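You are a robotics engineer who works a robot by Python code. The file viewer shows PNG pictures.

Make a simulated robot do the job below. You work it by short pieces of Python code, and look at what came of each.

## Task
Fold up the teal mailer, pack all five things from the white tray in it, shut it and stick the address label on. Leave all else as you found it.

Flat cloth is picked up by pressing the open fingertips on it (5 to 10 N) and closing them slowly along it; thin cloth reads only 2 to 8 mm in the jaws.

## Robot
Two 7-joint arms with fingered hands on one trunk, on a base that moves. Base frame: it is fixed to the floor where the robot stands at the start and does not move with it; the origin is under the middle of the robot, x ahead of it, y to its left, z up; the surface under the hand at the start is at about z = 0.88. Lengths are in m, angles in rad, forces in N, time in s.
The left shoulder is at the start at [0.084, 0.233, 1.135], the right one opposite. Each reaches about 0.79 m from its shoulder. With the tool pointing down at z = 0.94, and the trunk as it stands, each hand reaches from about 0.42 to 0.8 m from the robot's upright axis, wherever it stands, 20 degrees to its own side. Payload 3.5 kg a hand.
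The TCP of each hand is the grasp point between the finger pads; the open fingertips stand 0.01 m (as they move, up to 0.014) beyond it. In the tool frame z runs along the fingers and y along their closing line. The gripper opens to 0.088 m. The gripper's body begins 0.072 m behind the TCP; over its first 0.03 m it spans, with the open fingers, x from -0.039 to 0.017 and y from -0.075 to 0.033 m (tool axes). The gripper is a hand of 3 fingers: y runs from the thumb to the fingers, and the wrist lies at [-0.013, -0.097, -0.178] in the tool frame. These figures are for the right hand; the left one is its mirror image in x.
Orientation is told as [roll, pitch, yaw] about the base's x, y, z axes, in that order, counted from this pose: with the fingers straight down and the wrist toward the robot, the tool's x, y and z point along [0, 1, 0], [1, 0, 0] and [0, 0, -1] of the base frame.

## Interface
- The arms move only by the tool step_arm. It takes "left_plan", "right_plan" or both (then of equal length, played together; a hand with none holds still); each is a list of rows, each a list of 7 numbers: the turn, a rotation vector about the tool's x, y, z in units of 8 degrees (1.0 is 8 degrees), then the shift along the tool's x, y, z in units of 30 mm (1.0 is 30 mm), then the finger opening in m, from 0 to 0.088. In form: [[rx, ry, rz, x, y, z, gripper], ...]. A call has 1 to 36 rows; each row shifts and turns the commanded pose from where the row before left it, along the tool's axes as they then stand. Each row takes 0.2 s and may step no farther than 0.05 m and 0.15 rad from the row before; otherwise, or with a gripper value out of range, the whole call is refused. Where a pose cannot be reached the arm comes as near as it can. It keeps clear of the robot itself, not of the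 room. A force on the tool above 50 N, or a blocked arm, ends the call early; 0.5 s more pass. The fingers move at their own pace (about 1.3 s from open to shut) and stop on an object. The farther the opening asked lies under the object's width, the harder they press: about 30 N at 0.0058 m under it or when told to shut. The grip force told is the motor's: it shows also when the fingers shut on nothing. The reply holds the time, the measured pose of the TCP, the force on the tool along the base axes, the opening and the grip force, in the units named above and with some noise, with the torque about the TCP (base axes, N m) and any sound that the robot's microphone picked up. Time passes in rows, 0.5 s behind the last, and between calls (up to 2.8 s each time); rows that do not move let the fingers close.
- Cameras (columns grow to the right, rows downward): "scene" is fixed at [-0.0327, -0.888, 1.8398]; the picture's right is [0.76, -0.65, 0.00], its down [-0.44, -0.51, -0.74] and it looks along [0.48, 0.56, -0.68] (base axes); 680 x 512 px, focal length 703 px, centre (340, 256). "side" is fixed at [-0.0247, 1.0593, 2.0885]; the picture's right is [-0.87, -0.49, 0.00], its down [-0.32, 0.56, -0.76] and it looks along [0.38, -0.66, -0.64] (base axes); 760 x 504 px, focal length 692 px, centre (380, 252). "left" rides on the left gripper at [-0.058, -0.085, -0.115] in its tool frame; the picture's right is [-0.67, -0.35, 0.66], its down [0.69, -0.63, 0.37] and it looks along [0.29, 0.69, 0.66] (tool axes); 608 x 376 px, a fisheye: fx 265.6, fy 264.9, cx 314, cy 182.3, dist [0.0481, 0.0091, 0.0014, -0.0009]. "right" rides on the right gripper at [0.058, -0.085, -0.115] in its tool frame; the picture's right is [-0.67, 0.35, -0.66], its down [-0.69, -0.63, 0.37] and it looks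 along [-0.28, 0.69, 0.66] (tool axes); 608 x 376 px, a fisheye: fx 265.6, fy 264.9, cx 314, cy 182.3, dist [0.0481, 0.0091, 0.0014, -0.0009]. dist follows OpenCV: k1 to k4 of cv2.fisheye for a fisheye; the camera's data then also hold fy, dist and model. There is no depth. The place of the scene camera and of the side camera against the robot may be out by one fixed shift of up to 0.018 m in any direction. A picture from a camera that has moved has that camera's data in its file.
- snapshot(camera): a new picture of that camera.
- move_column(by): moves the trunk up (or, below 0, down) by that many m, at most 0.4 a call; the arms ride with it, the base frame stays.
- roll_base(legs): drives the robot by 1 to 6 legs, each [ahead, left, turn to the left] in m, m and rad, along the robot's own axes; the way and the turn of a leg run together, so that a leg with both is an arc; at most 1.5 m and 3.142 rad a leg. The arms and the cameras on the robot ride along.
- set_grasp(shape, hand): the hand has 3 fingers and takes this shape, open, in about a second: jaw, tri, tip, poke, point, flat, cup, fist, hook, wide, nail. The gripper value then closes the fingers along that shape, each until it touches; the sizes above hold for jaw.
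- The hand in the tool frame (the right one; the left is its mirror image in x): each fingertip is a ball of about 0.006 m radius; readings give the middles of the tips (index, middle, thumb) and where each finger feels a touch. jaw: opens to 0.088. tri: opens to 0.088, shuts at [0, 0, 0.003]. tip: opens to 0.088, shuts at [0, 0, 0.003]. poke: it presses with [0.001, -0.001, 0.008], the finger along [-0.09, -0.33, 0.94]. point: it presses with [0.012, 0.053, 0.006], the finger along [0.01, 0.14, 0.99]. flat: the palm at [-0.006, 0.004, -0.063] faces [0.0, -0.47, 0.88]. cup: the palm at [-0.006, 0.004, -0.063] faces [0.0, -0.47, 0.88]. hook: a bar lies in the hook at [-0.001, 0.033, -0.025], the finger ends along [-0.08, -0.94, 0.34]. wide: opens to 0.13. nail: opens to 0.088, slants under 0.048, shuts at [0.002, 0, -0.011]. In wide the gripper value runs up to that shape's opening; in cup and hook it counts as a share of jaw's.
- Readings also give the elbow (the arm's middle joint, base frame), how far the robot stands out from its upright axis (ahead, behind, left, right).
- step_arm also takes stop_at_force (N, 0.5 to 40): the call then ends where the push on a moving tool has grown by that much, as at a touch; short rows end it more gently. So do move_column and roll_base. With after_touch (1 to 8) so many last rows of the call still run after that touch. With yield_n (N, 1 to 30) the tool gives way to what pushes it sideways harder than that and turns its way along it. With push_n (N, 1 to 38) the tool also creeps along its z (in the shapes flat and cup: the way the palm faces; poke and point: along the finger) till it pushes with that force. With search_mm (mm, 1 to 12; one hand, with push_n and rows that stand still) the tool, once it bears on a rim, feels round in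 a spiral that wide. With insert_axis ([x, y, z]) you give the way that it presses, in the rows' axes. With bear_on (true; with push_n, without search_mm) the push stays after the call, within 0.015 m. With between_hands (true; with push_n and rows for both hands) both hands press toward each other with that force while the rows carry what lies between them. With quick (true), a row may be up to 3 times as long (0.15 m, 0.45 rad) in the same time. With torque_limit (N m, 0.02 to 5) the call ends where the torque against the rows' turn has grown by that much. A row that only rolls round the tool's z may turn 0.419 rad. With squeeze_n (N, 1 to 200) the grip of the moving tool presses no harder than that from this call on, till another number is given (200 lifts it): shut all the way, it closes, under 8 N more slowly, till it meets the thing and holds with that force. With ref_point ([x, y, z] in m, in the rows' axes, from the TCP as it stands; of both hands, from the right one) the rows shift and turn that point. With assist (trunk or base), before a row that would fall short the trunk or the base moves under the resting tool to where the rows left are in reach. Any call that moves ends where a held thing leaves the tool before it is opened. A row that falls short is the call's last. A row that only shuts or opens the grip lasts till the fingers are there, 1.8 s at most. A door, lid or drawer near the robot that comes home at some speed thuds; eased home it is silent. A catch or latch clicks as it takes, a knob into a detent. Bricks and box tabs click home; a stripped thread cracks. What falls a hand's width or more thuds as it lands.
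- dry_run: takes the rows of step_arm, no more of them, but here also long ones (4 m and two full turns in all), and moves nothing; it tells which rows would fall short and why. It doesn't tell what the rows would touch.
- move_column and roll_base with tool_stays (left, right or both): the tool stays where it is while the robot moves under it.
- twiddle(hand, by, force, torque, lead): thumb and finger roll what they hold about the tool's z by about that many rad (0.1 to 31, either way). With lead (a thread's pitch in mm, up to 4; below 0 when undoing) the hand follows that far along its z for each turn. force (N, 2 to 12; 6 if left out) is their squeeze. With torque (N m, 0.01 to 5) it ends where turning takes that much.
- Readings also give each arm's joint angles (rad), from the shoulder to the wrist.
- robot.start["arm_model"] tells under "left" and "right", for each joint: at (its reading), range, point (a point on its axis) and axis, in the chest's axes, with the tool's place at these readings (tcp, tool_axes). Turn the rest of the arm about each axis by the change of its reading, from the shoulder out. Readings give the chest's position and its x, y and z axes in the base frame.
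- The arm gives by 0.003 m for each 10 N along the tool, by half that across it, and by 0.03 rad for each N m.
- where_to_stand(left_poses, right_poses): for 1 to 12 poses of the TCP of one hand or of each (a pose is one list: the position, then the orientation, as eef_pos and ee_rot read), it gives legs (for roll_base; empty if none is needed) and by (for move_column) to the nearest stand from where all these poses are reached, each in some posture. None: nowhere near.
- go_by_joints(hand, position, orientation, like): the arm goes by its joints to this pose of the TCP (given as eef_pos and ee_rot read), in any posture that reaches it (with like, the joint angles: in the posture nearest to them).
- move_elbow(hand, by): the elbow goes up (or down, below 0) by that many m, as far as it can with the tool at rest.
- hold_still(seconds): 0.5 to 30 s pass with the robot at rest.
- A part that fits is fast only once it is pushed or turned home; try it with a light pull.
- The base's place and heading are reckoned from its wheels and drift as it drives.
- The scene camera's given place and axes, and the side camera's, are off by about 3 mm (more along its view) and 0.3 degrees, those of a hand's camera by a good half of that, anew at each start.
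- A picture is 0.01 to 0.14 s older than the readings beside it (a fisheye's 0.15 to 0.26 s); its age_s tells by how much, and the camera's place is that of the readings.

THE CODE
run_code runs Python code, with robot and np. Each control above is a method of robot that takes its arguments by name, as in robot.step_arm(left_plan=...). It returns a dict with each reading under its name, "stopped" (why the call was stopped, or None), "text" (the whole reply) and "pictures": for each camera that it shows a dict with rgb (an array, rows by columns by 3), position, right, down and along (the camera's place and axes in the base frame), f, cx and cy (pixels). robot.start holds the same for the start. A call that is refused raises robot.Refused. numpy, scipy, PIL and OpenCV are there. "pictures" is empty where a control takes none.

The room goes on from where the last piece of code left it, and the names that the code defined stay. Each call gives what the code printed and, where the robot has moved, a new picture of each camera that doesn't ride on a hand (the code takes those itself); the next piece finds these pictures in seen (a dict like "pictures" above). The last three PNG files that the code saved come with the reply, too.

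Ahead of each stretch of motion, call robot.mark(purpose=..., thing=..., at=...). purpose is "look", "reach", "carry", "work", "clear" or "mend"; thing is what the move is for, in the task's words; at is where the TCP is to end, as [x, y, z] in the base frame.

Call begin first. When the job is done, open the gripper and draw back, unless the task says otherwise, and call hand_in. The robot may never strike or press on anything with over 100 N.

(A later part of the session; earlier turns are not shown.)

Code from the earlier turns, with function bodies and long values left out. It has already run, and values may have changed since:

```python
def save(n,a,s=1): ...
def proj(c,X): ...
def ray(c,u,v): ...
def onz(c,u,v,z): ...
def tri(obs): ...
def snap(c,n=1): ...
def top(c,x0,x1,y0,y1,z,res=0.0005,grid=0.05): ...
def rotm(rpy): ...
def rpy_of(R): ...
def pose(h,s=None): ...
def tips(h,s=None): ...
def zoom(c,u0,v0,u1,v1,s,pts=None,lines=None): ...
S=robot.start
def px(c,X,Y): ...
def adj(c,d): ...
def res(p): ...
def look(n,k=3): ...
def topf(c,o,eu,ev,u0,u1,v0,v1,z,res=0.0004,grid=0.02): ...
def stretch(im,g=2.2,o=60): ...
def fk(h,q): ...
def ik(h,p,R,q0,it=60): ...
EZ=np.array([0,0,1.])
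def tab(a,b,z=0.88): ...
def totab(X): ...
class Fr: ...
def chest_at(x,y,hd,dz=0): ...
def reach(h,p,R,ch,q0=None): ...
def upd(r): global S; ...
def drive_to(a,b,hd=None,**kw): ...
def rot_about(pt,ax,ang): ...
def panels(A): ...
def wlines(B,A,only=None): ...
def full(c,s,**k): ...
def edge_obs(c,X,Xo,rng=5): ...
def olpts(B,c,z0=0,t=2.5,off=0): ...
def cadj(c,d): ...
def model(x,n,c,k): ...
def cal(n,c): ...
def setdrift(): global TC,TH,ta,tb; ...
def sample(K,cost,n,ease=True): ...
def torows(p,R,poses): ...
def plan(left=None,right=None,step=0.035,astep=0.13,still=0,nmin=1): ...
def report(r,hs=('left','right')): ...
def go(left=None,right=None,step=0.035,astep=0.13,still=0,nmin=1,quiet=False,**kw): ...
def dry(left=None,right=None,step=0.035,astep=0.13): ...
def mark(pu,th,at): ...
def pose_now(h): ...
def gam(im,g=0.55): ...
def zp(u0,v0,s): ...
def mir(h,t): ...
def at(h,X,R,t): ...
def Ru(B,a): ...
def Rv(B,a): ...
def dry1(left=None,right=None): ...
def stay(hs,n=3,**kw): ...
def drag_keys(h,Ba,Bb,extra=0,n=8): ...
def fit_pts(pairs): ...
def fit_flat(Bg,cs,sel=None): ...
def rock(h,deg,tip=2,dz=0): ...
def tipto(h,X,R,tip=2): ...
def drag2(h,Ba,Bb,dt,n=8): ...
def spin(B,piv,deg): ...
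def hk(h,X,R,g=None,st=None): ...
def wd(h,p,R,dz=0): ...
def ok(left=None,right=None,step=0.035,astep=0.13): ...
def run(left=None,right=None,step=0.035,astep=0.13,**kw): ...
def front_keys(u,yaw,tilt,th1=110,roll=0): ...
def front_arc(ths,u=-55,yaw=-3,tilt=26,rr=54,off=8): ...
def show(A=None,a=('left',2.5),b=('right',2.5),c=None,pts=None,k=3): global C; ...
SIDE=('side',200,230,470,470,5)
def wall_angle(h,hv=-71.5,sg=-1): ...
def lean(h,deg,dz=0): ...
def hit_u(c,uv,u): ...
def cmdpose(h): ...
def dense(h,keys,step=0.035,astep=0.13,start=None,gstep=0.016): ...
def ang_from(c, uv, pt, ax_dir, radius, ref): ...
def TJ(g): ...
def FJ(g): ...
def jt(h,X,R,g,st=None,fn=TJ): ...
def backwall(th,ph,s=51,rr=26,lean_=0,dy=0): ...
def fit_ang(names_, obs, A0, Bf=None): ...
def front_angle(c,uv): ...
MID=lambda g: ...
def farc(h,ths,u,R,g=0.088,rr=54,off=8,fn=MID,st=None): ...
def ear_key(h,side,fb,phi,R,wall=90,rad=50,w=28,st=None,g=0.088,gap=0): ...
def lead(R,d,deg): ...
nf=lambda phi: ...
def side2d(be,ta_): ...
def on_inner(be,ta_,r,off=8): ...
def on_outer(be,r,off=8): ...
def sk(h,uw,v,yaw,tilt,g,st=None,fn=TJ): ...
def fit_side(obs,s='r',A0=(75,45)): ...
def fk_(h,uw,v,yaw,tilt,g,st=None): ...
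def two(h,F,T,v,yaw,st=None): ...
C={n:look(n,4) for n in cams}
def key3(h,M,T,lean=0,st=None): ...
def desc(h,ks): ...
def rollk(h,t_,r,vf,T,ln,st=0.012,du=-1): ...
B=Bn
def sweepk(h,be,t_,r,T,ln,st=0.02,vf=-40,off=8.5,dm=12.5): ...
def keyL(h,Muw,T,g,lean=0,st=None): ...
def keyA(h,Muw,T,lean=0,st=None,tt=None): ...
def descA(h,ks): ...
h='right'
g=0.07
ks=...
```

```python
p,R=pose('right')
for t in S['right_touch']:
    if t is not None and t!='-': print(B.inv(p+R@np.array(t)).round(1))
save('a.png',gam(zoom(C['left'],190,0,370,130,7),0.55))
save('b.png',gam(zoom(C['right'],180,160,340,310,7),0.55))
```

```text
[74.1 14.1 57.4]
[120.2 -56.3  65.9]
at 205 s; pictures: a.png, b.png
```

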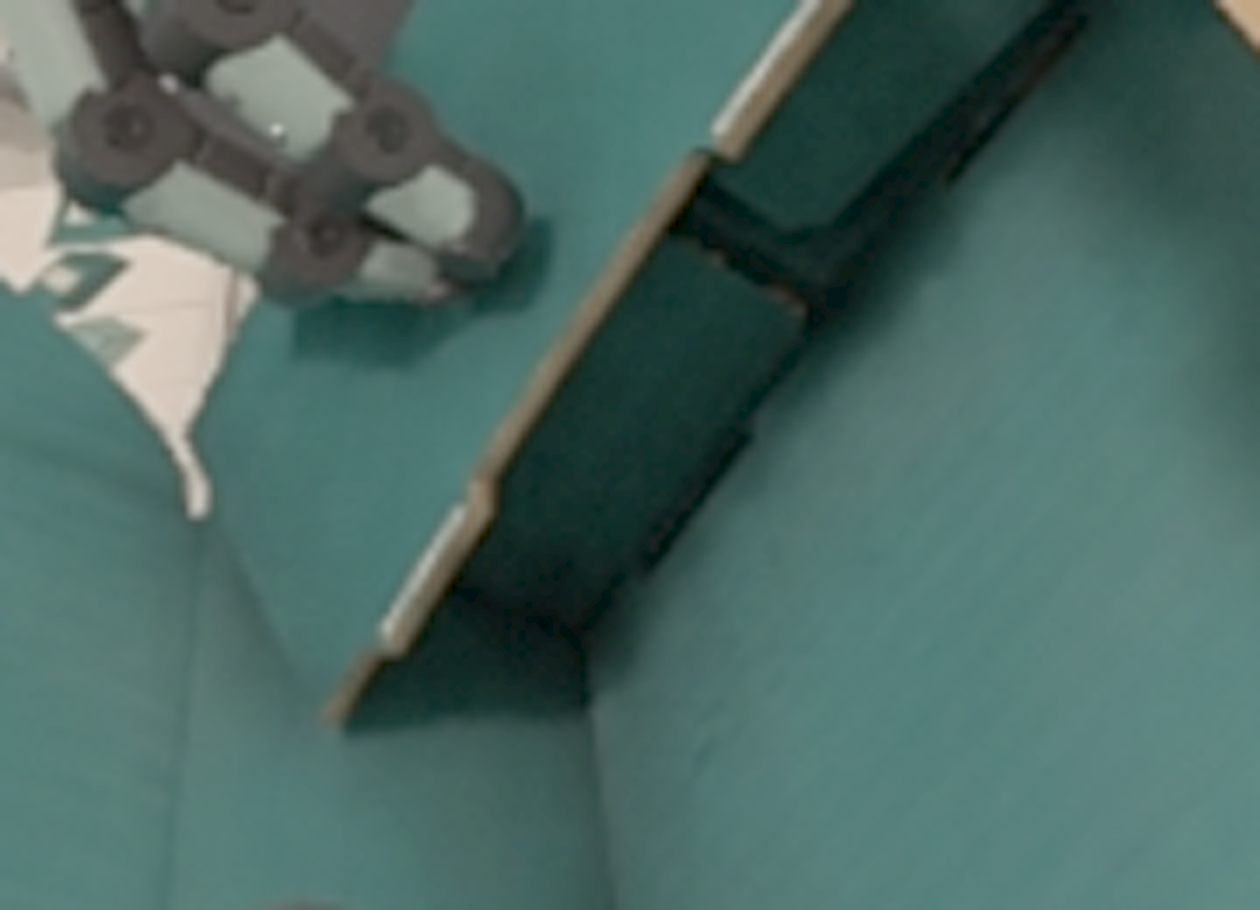

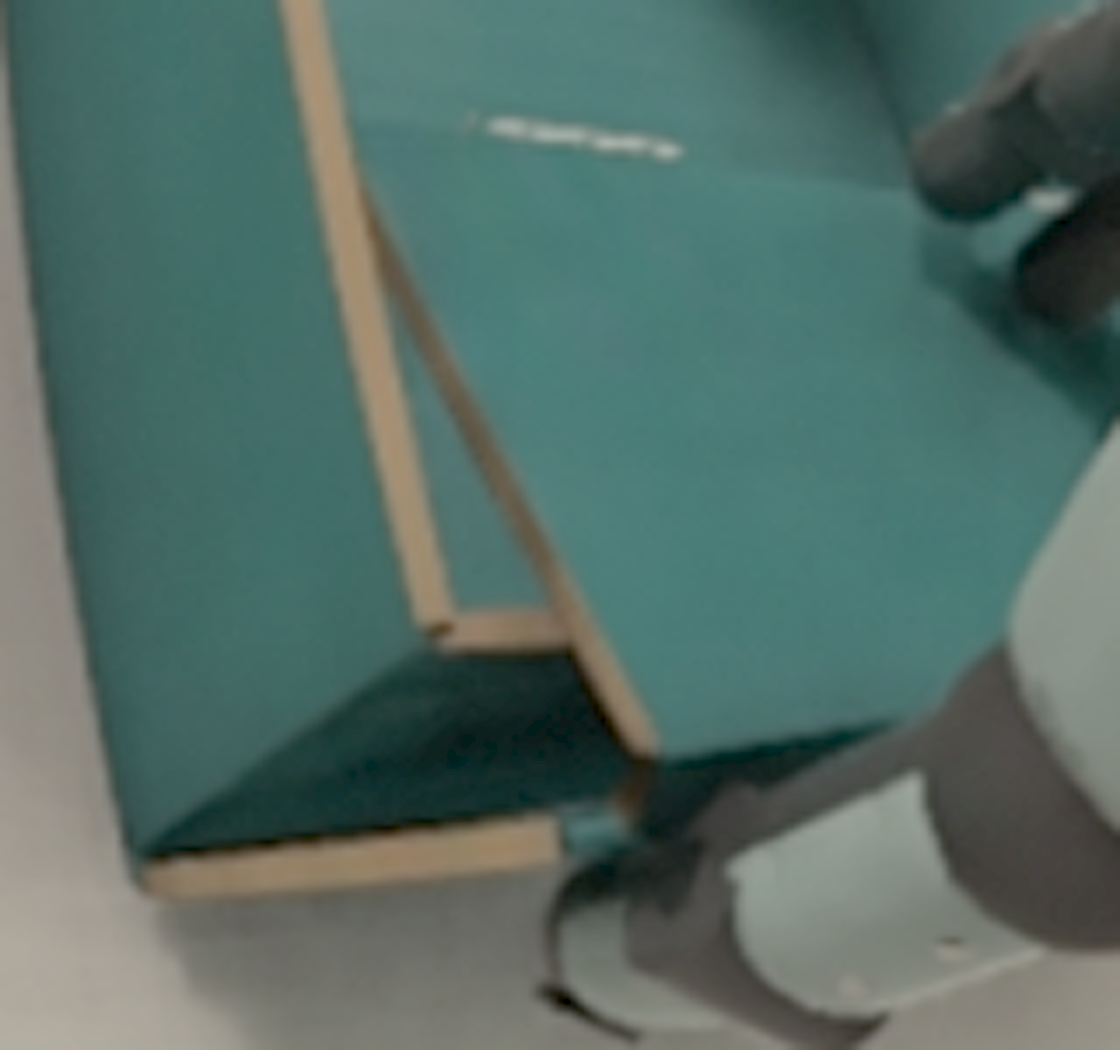

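```python
ks=[keyL(h,(67,63),(118.5,-54,49),g,-3,0.006),
    keyL(h,(62,58.5),(114.5,-54,47),g,-3,0.006),
    keyL(h,(66.5,47.5),(115,-54,42),g,-2,0.006),
    keyL(h,(73.5,37.5),(115.5,-54,37),g,0,0.006)]
desc(h,ks)
mark('work','right side wall of the teal mailer',ks[-1][0])
r=run(right=ks,stop_at_force=8)
show(None,a=('left',2.2),b=('right',2.2),c=SIDE)
```

```text
[67.  9. 63.] [119. -54.  49.] g 0.070 yaw 46 tilt 10 roll 1 wd 0.366
[62.  9. 58.] [114. -54.  47.] g 0.070 yaw 46 tilt 8 roll 1 wd 0.372
[66. 13. 47.] [115. -54.  42.] g 0.070 yaw 42 tilt 4 roll 1 wd 0.380
[74. 17. 37.] [115. -54.  37.] g 0.070 yaw 37 tilt 0 roll -0 wd 0.386
STOPPED: stopped in row 5 (right hand): the force on the tool changed by as much as was asked; the commanded pose now lies on the row's line, as far along as the tool got
right tcp [ 87.2 -27.   53.8] yaw 45.2 tilt 7.0 roll 1.7 F [ 6.2 -0.4  2.2] g 0.0717 0.0 tips [[54.5, -1.5, 56.7], [63.8, 8.3, 55.9], [118.4, -56.9, 46.8]]
  | left_still pressing with: 16
  | left_touch: [[-0.0049, 0.0017, 0.0044], [0.0071, -0.001, -0.0001], [-0.0015, -0.0034, 0.002]]
  | right_touch: [-, [-0.0118, 0.0427, 0.0106], [0.0045, -0.0394, -0.0165]]
  | right joints allow a turn about the tool's z of: [1.396, -4.712]
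  | stopped in row 5 (right hand): the force on the tool changed by as much as was asked; the commanded pose now lies on the row's line, as far along as the tool got
at 207 s; pictures: scene, side, a.png, b.png, c.png
```

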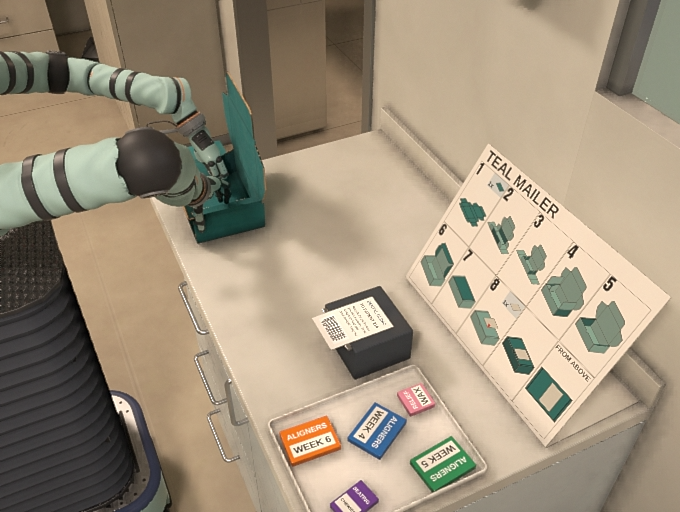

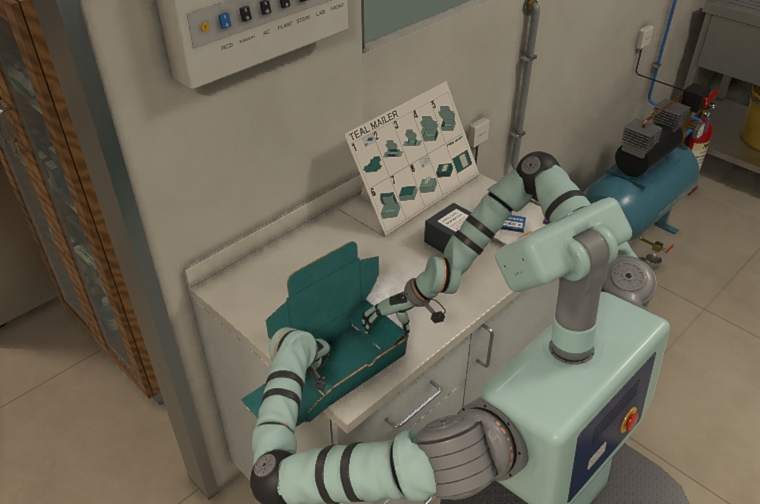

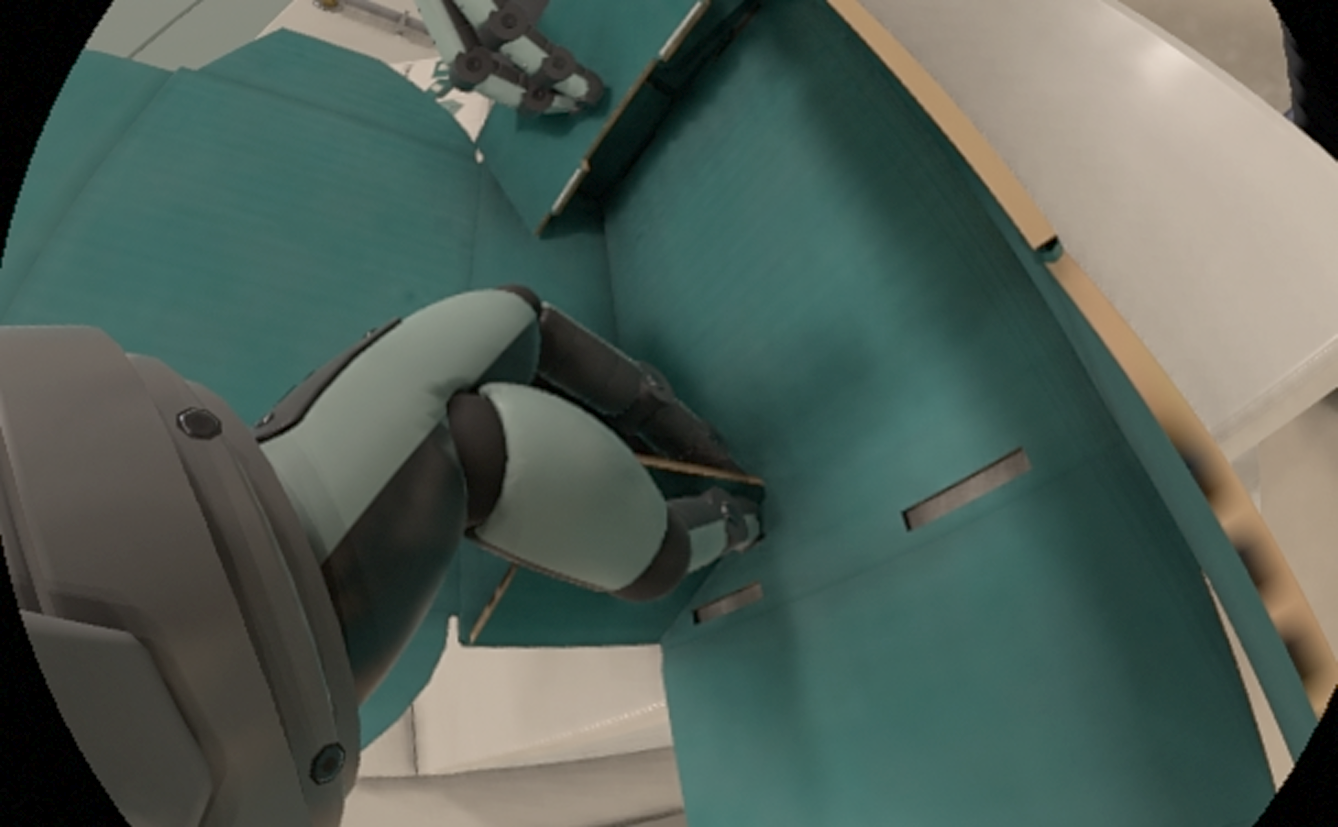

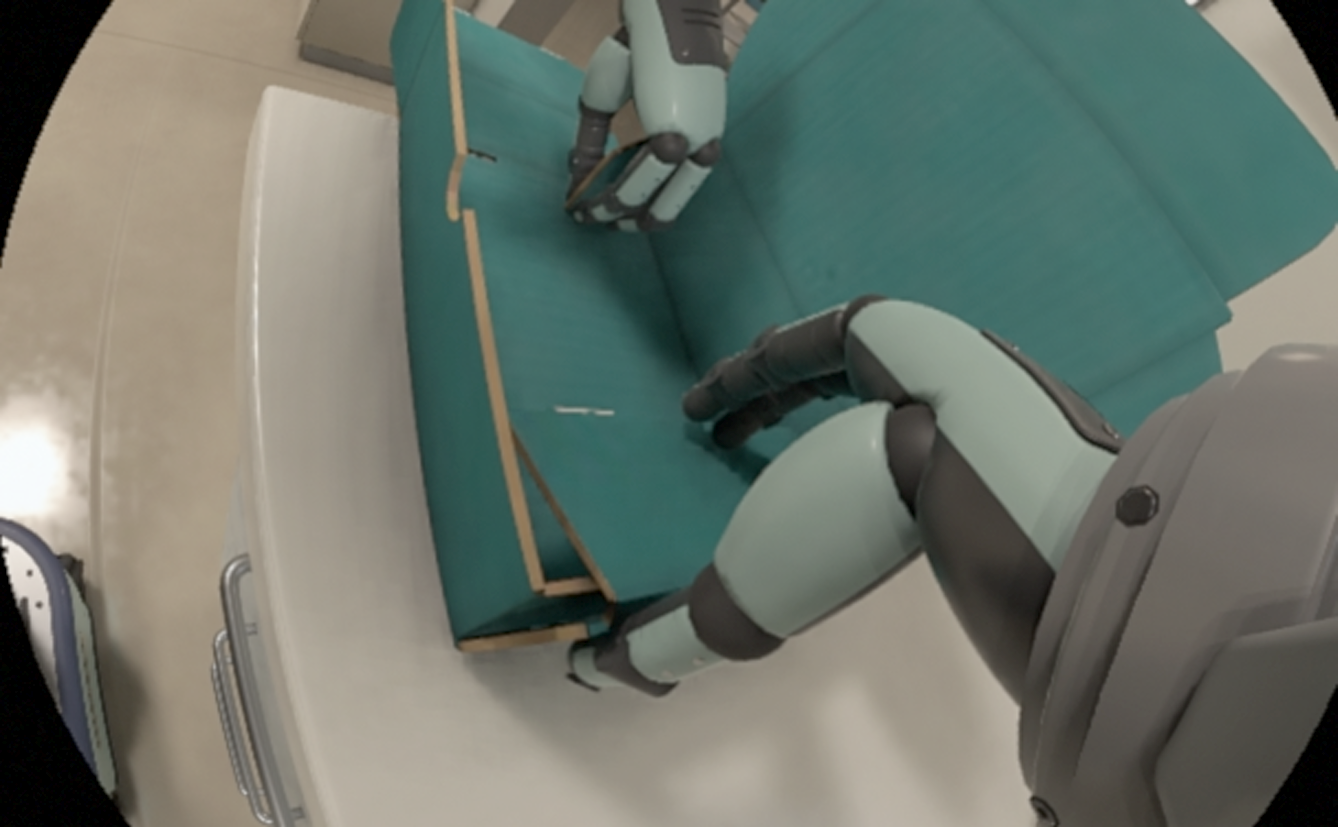

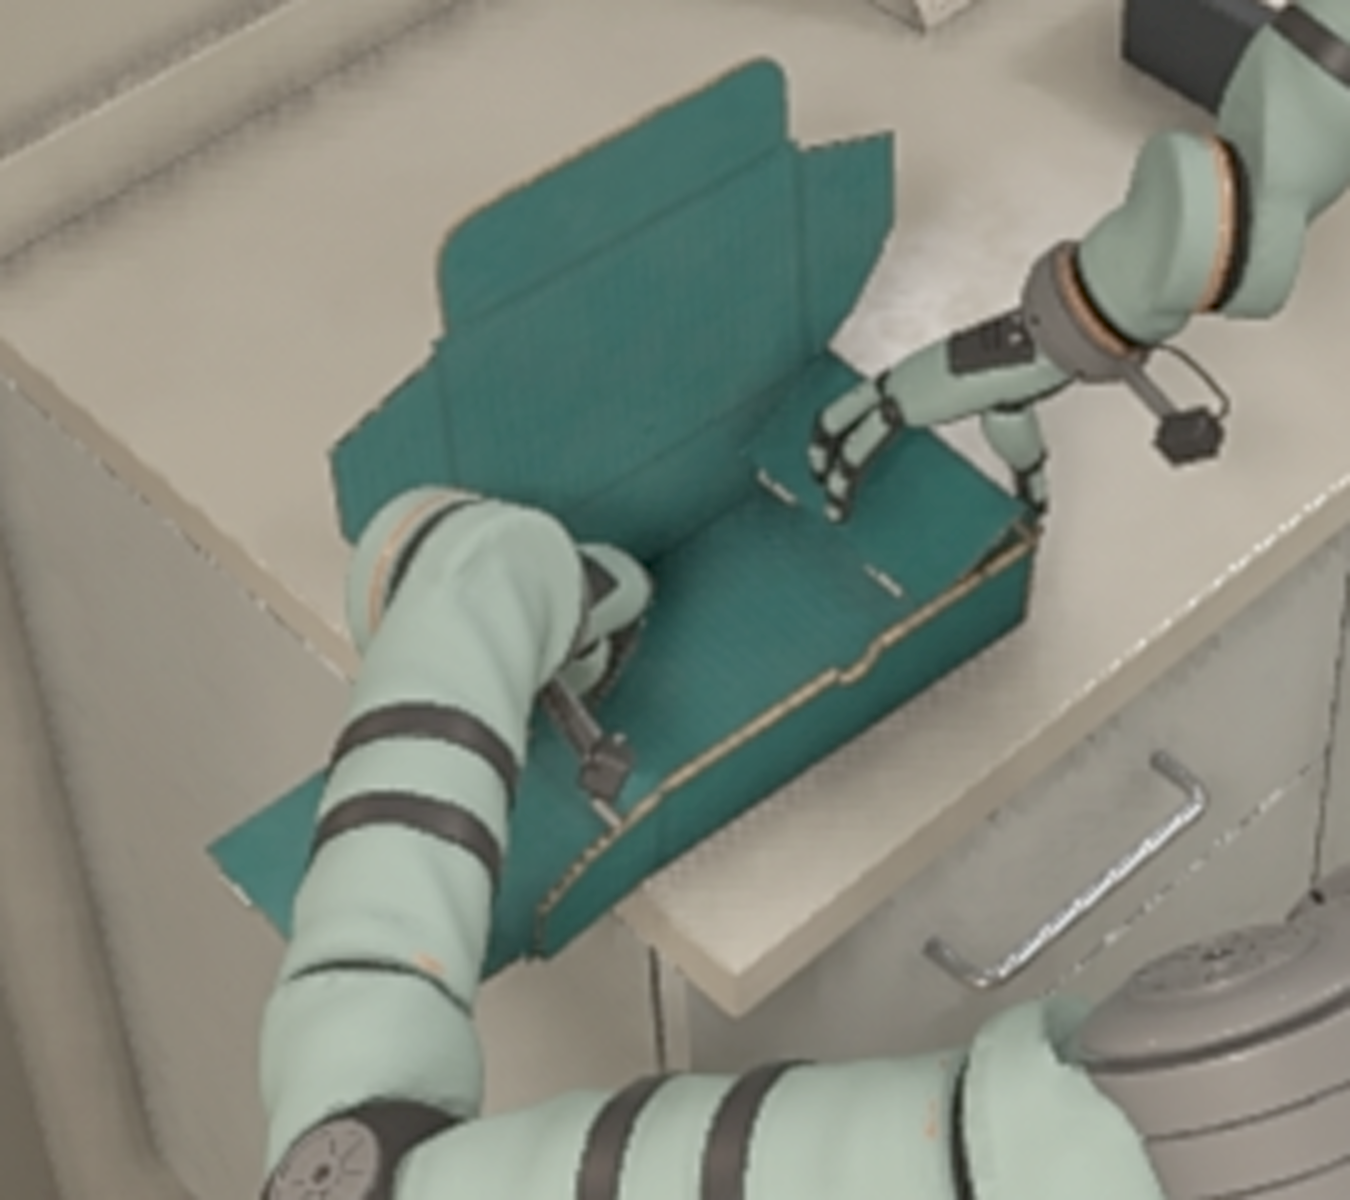

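```python
p,R=pose('right')
for t in S['right_touch']:
    if t is not None and t!='-': print(B.inv(p+R@np.array(t)).round(1))
save('a.png',gam(zoom(C['left'],190,0,370,130,7),0.55))
save('b.png',gam(zoom(C['right'],190,170,340,320,7),0.55))
A={'F':78,'B':91,'L':-2,'efr':90,'ebr':90,'or':87,'ir':122,'ebl':114}
save('c.png',gam(full(C['right'],2.2,lines=wlines(B,A,only=['F','efr','or','sr','ir','B','L'])),0.7))
```

```text
[64.3 11.9 48.2]
[113.6 -58.9  65.5]
at 207 s; pictures: a.png, b.png, c.png
```

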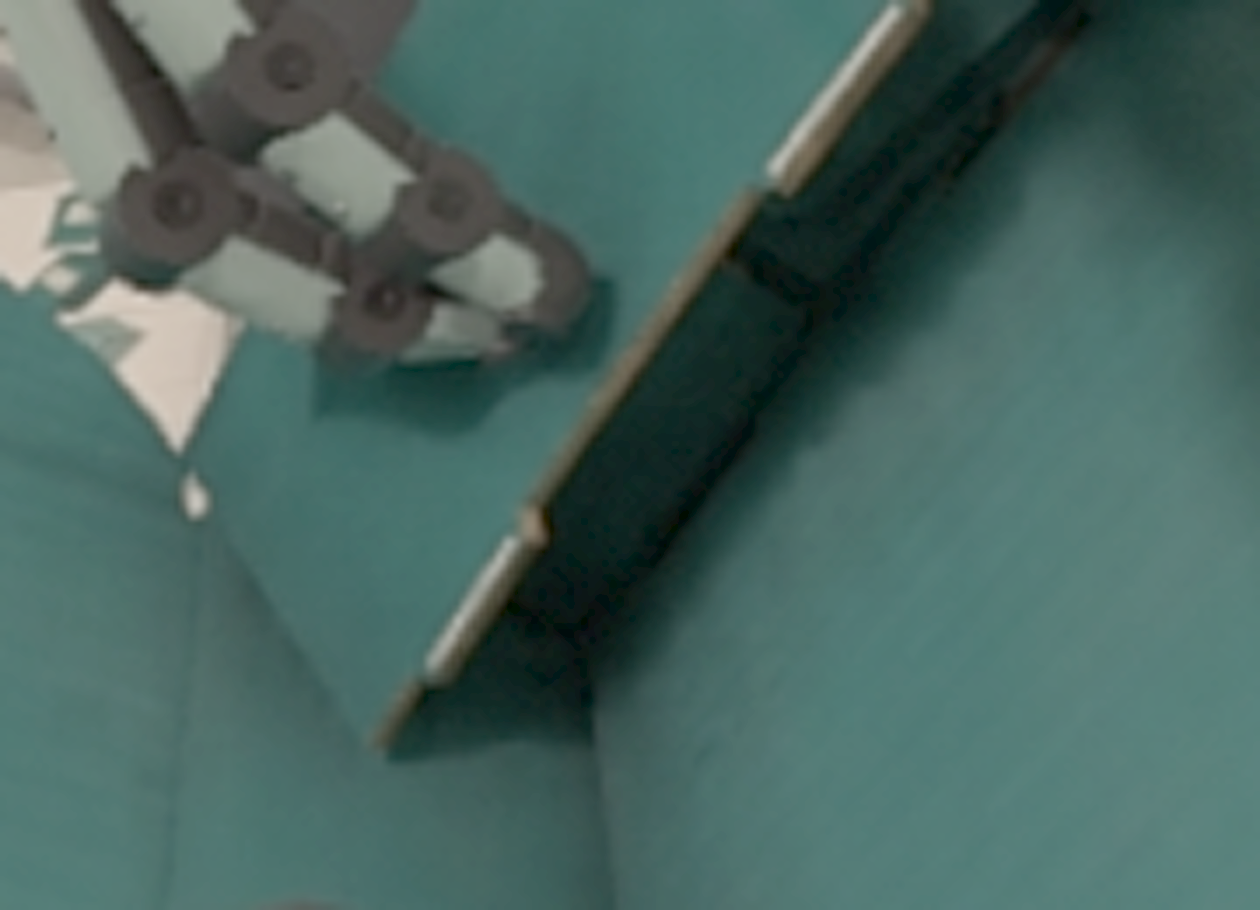

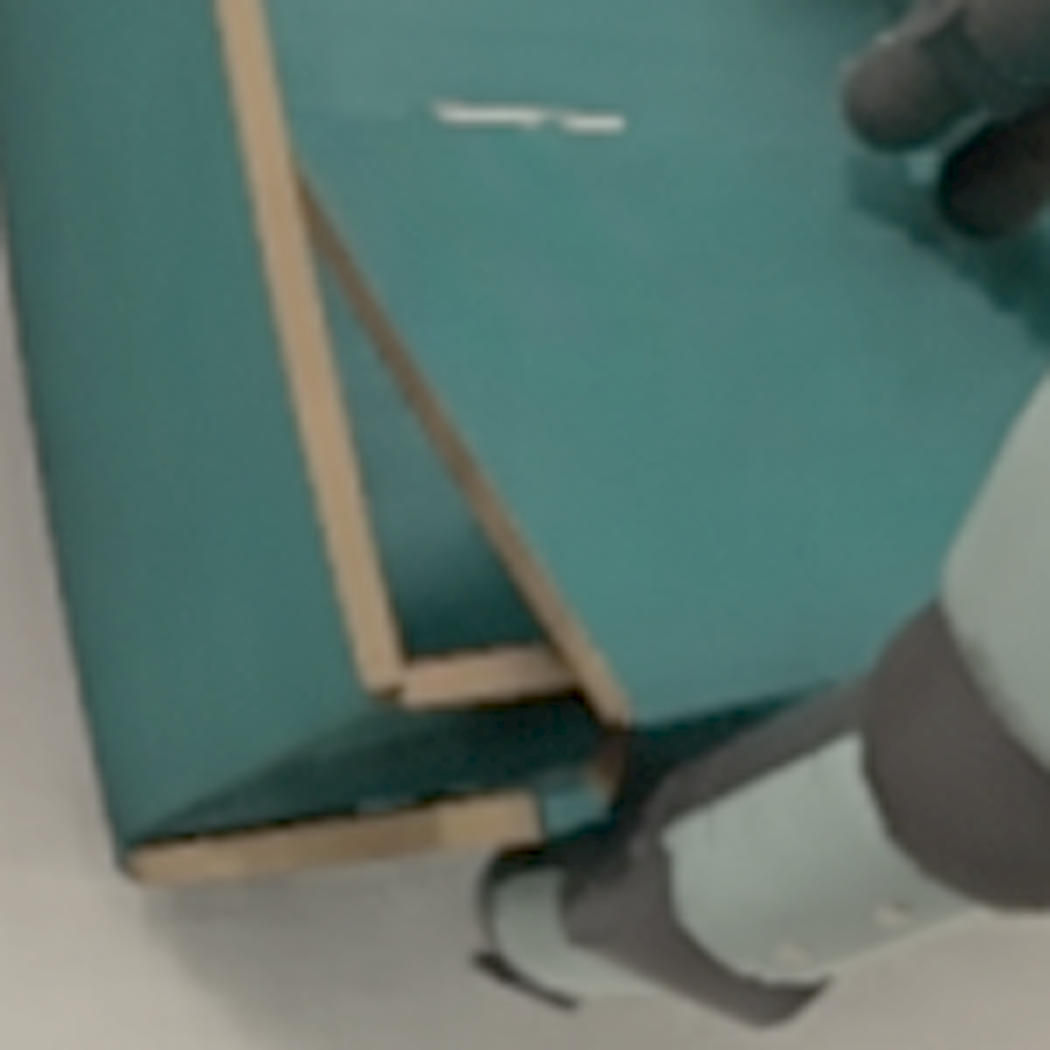

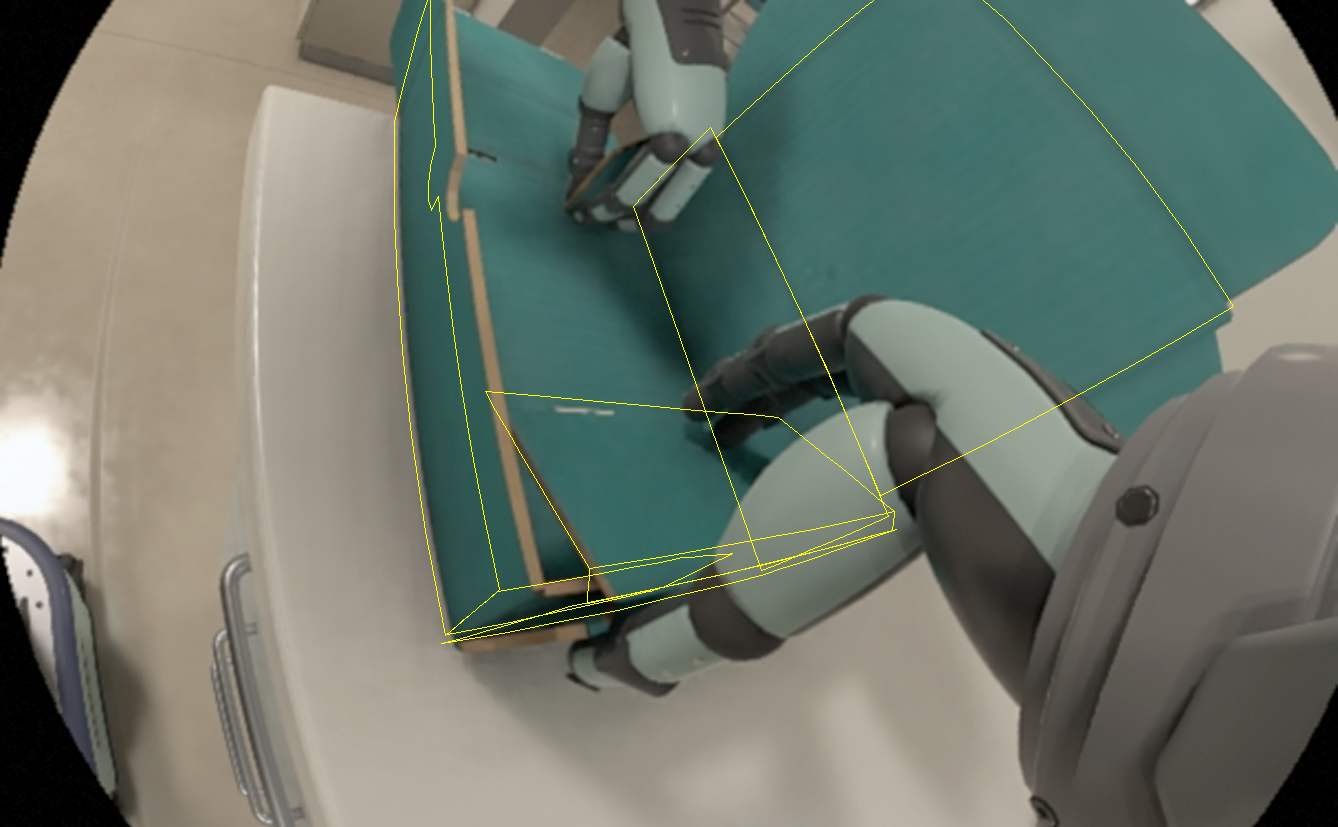

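```python
ks=[keyL(h,(68,47.5),(118.5,-56,42),g,-2,0.006),
    keyL(h,(75,38),(118,-56,37),g,0,0.006),
    keyL(h,(83,31),(118,-56,32),g,3,0.006)]
desc(h,ks)
mark('work','right inner wall of the teal mailer',ks[-1][0])
r=run(right=ks,stop_at_force=10)
show(None,a=('left',2.2),b=('right',2.2),c=SIDE)
```

```text
[68.  9. 47.] [118. -56.  42.] g 0.070 yaw 44 tilt 4 roll 1 wd 0.378
[75. 14. 38.] [118. -56.  37.] g 0.070 yaw 38 tilt 1 roll -0 wd 0.383
[83. 19. 31.] [118. -56.  32.] g 0.070 yaw 31 tilt -1 roll -3 wd 0.386
STOPPED: stopped in row 3 (right hand): the force on the tool changed by as much as was asked; the commanded pose now lies on the row's line, as far along as the tool got
right tcp [ 88.1 -27.3  51.9] yaw 43.8 tilt 4.1 roll 0.5 F [ 5.2 -1.2  2.9] g 0.0709 0.0 tips [[56.0, -0.8, 52.6], [65.3, 9.6, 52.1], [117.0, -57.4, 46.8]]
  | left_still pressing with: 16
  | left_touch: [[-0.0059, 0.0013, 0.0039], [0.0085, -0.0005, 0.0], [-0.0023, -0.0022, 0.002]]
  | right_touch: [-, [-0.0122, 0.044, 0.0098], [0.0038, -0.0396, -0.0166]]
  | right joints allow a turn about the tool's z of: [1.745, -4.014]
  | stopped in row 3 (right hand): the force on the tool changed by as much as was asked; the commanded pose now lies on the row's line, as far along as the tool got
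at 208 s; pictures: scene, side, a.png, b.png, c.png
```

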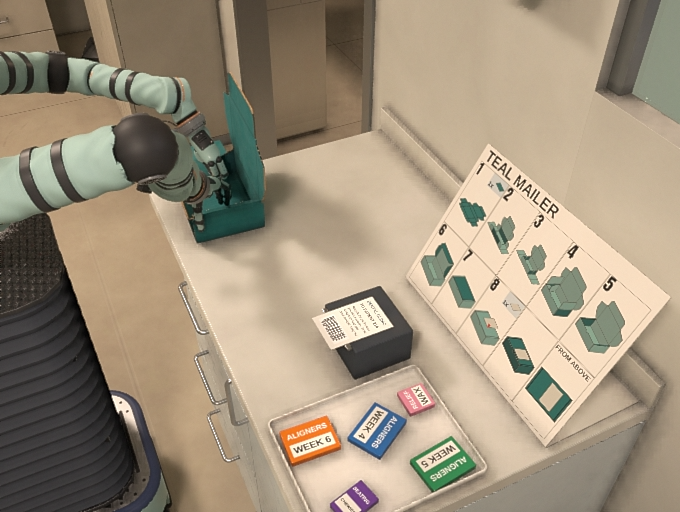

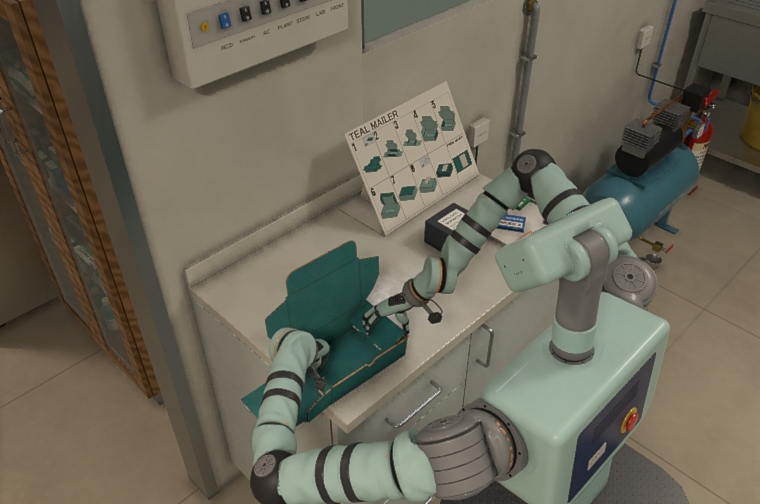

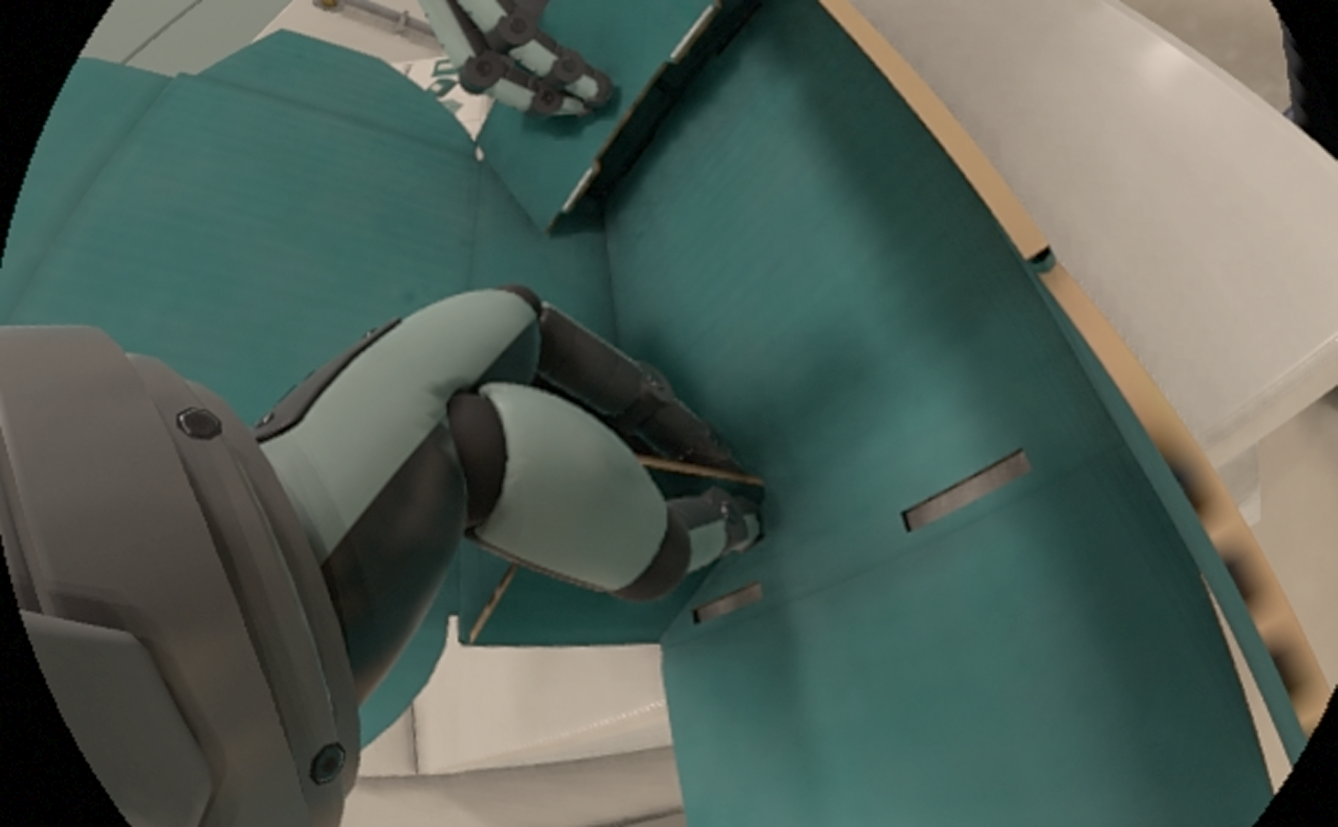

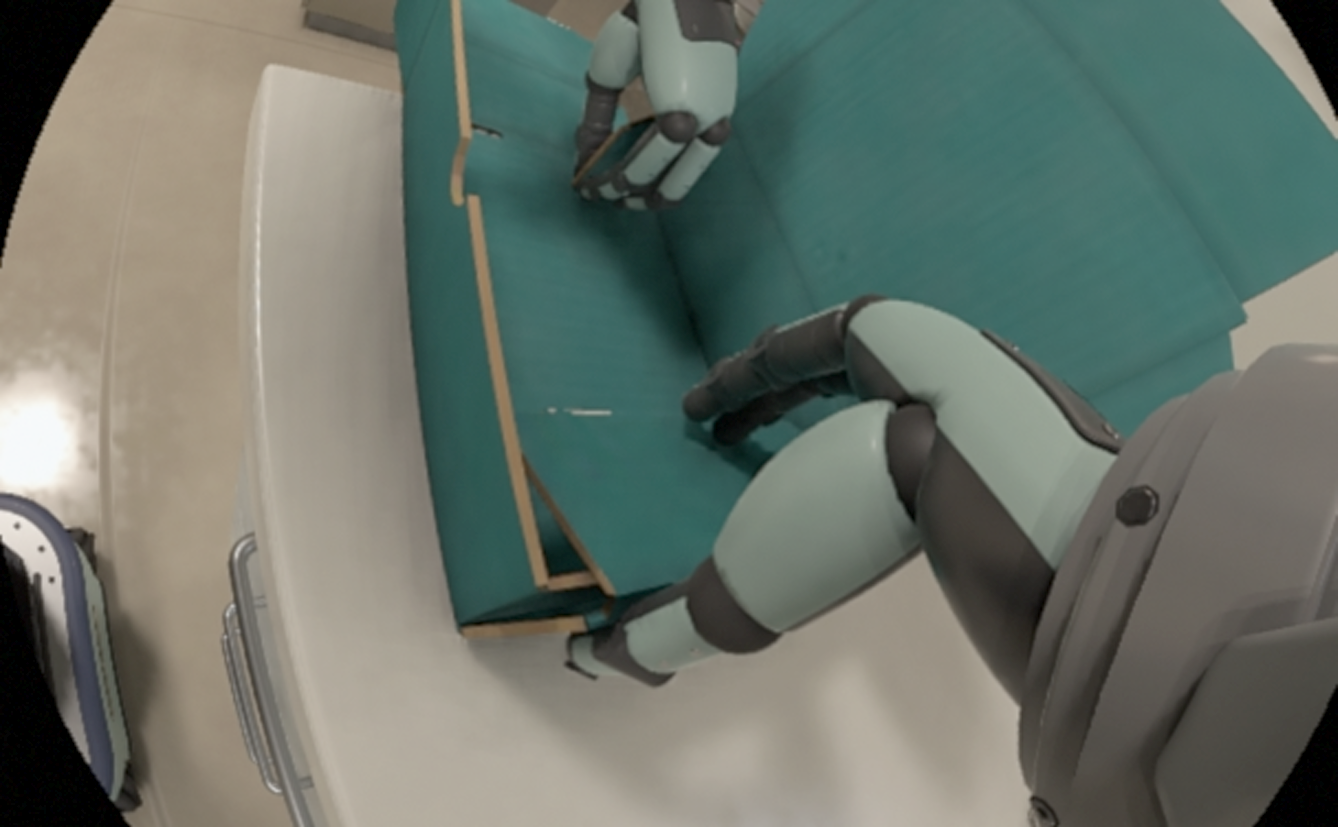

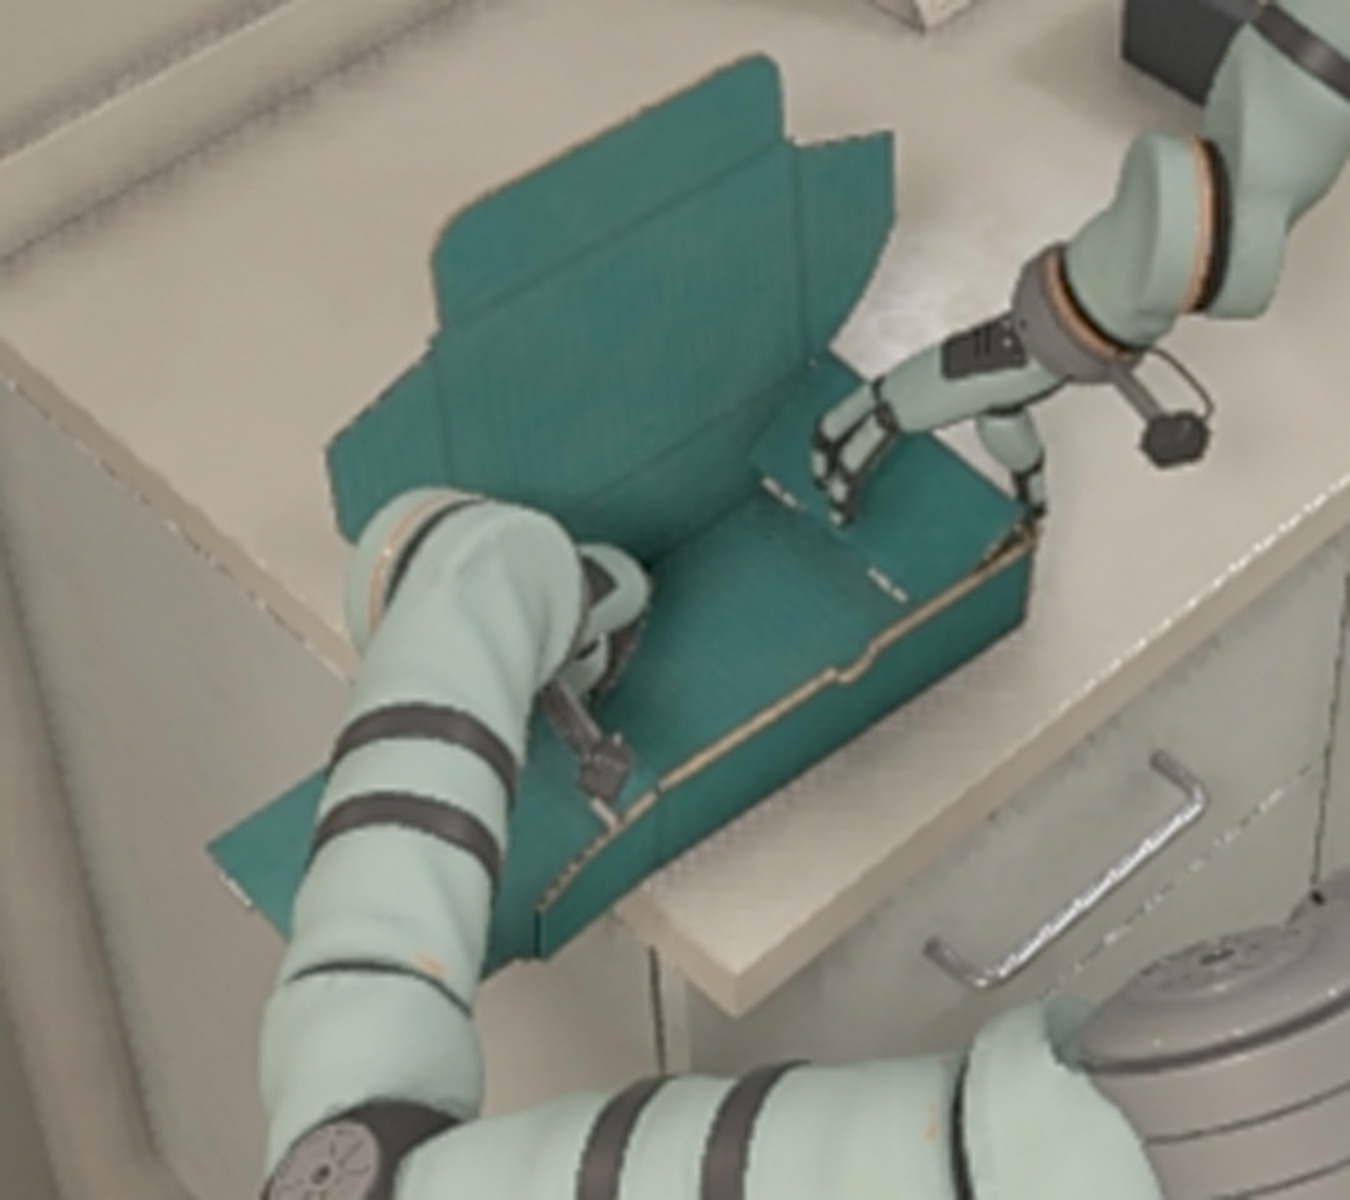

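```python
pl,Rl=pose('left'); print(B.inv(pl),B.inv(cmdpose('left')[0]))
tgt=pl+0.003*EZ+0.0006*B.v
mark('work','back wall of the teal mailer',tgt)
r=go(left=[(tgt,Rl,0.0,0.004)],still=2); report(r,['right'])
show(None,a=('left',2.2),b=('right',2.2),c=SIDE)
```

```text
[-80.5538  20.6429  13.    ] [-80.5173  21.248    8.1314]
left tcp [-83.   24.   13.4] yaw -70.8 tilt -0.3 roll 13.6 F [-2.1  1.4  2. ] g 0.0026 30.1 tips [[-78.8, 20.6, 9.7], [-82.7, 32.3, 14.2], [-88.2, 21.6, 12.1]]
  | left_mean force: [1.28, 0.64, 2.03]
  | left_touch: [[-0.005, 0.0004, 0.0014], [0.0079, -0.0001, 0.0014], [-0.0009, -0.003, 0.0011]]
  | right_mean force: [-2.82, -0.77, 4.2]
  | right_touch: [-, [-0.0129, 0.0435, 0.0098], [0.005, -0.0389, -0.0177]]
  | left joints allow a turn about the tool's z of: [3.84, -2.618]
right tcp [ 88.3 -27.3  51.4] yaw 44.0 tilt 4.0 roll 0.6 F [ 1.6 -1.9  3.9] g 0.0703 0.0 tips [[56.1, -0.9, 52.0], [66.6, 9.4, 51.8], [117.3, -57.3, 46.4]]
  | left_mean force: [1.28, 0.64, 2.03]
  | left_touch: [[-0.005, 0.0004, 0.0014], [0.0079, -0.0001, 0.0014], [-0.0009, -0.003, 0.0011]]
  | right_mean force: [-2.82, -0.77, 4.2]
  | right_touch: [-, [-0.0129, 0.0435, 0.0098], [0.005, -0.0389, -0.0177]]
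  | left joints allow a turn about the tool's z of: [3.84, -2.618]
at 209 s; pictures: scene, side, a.png, b.png, c.png
```

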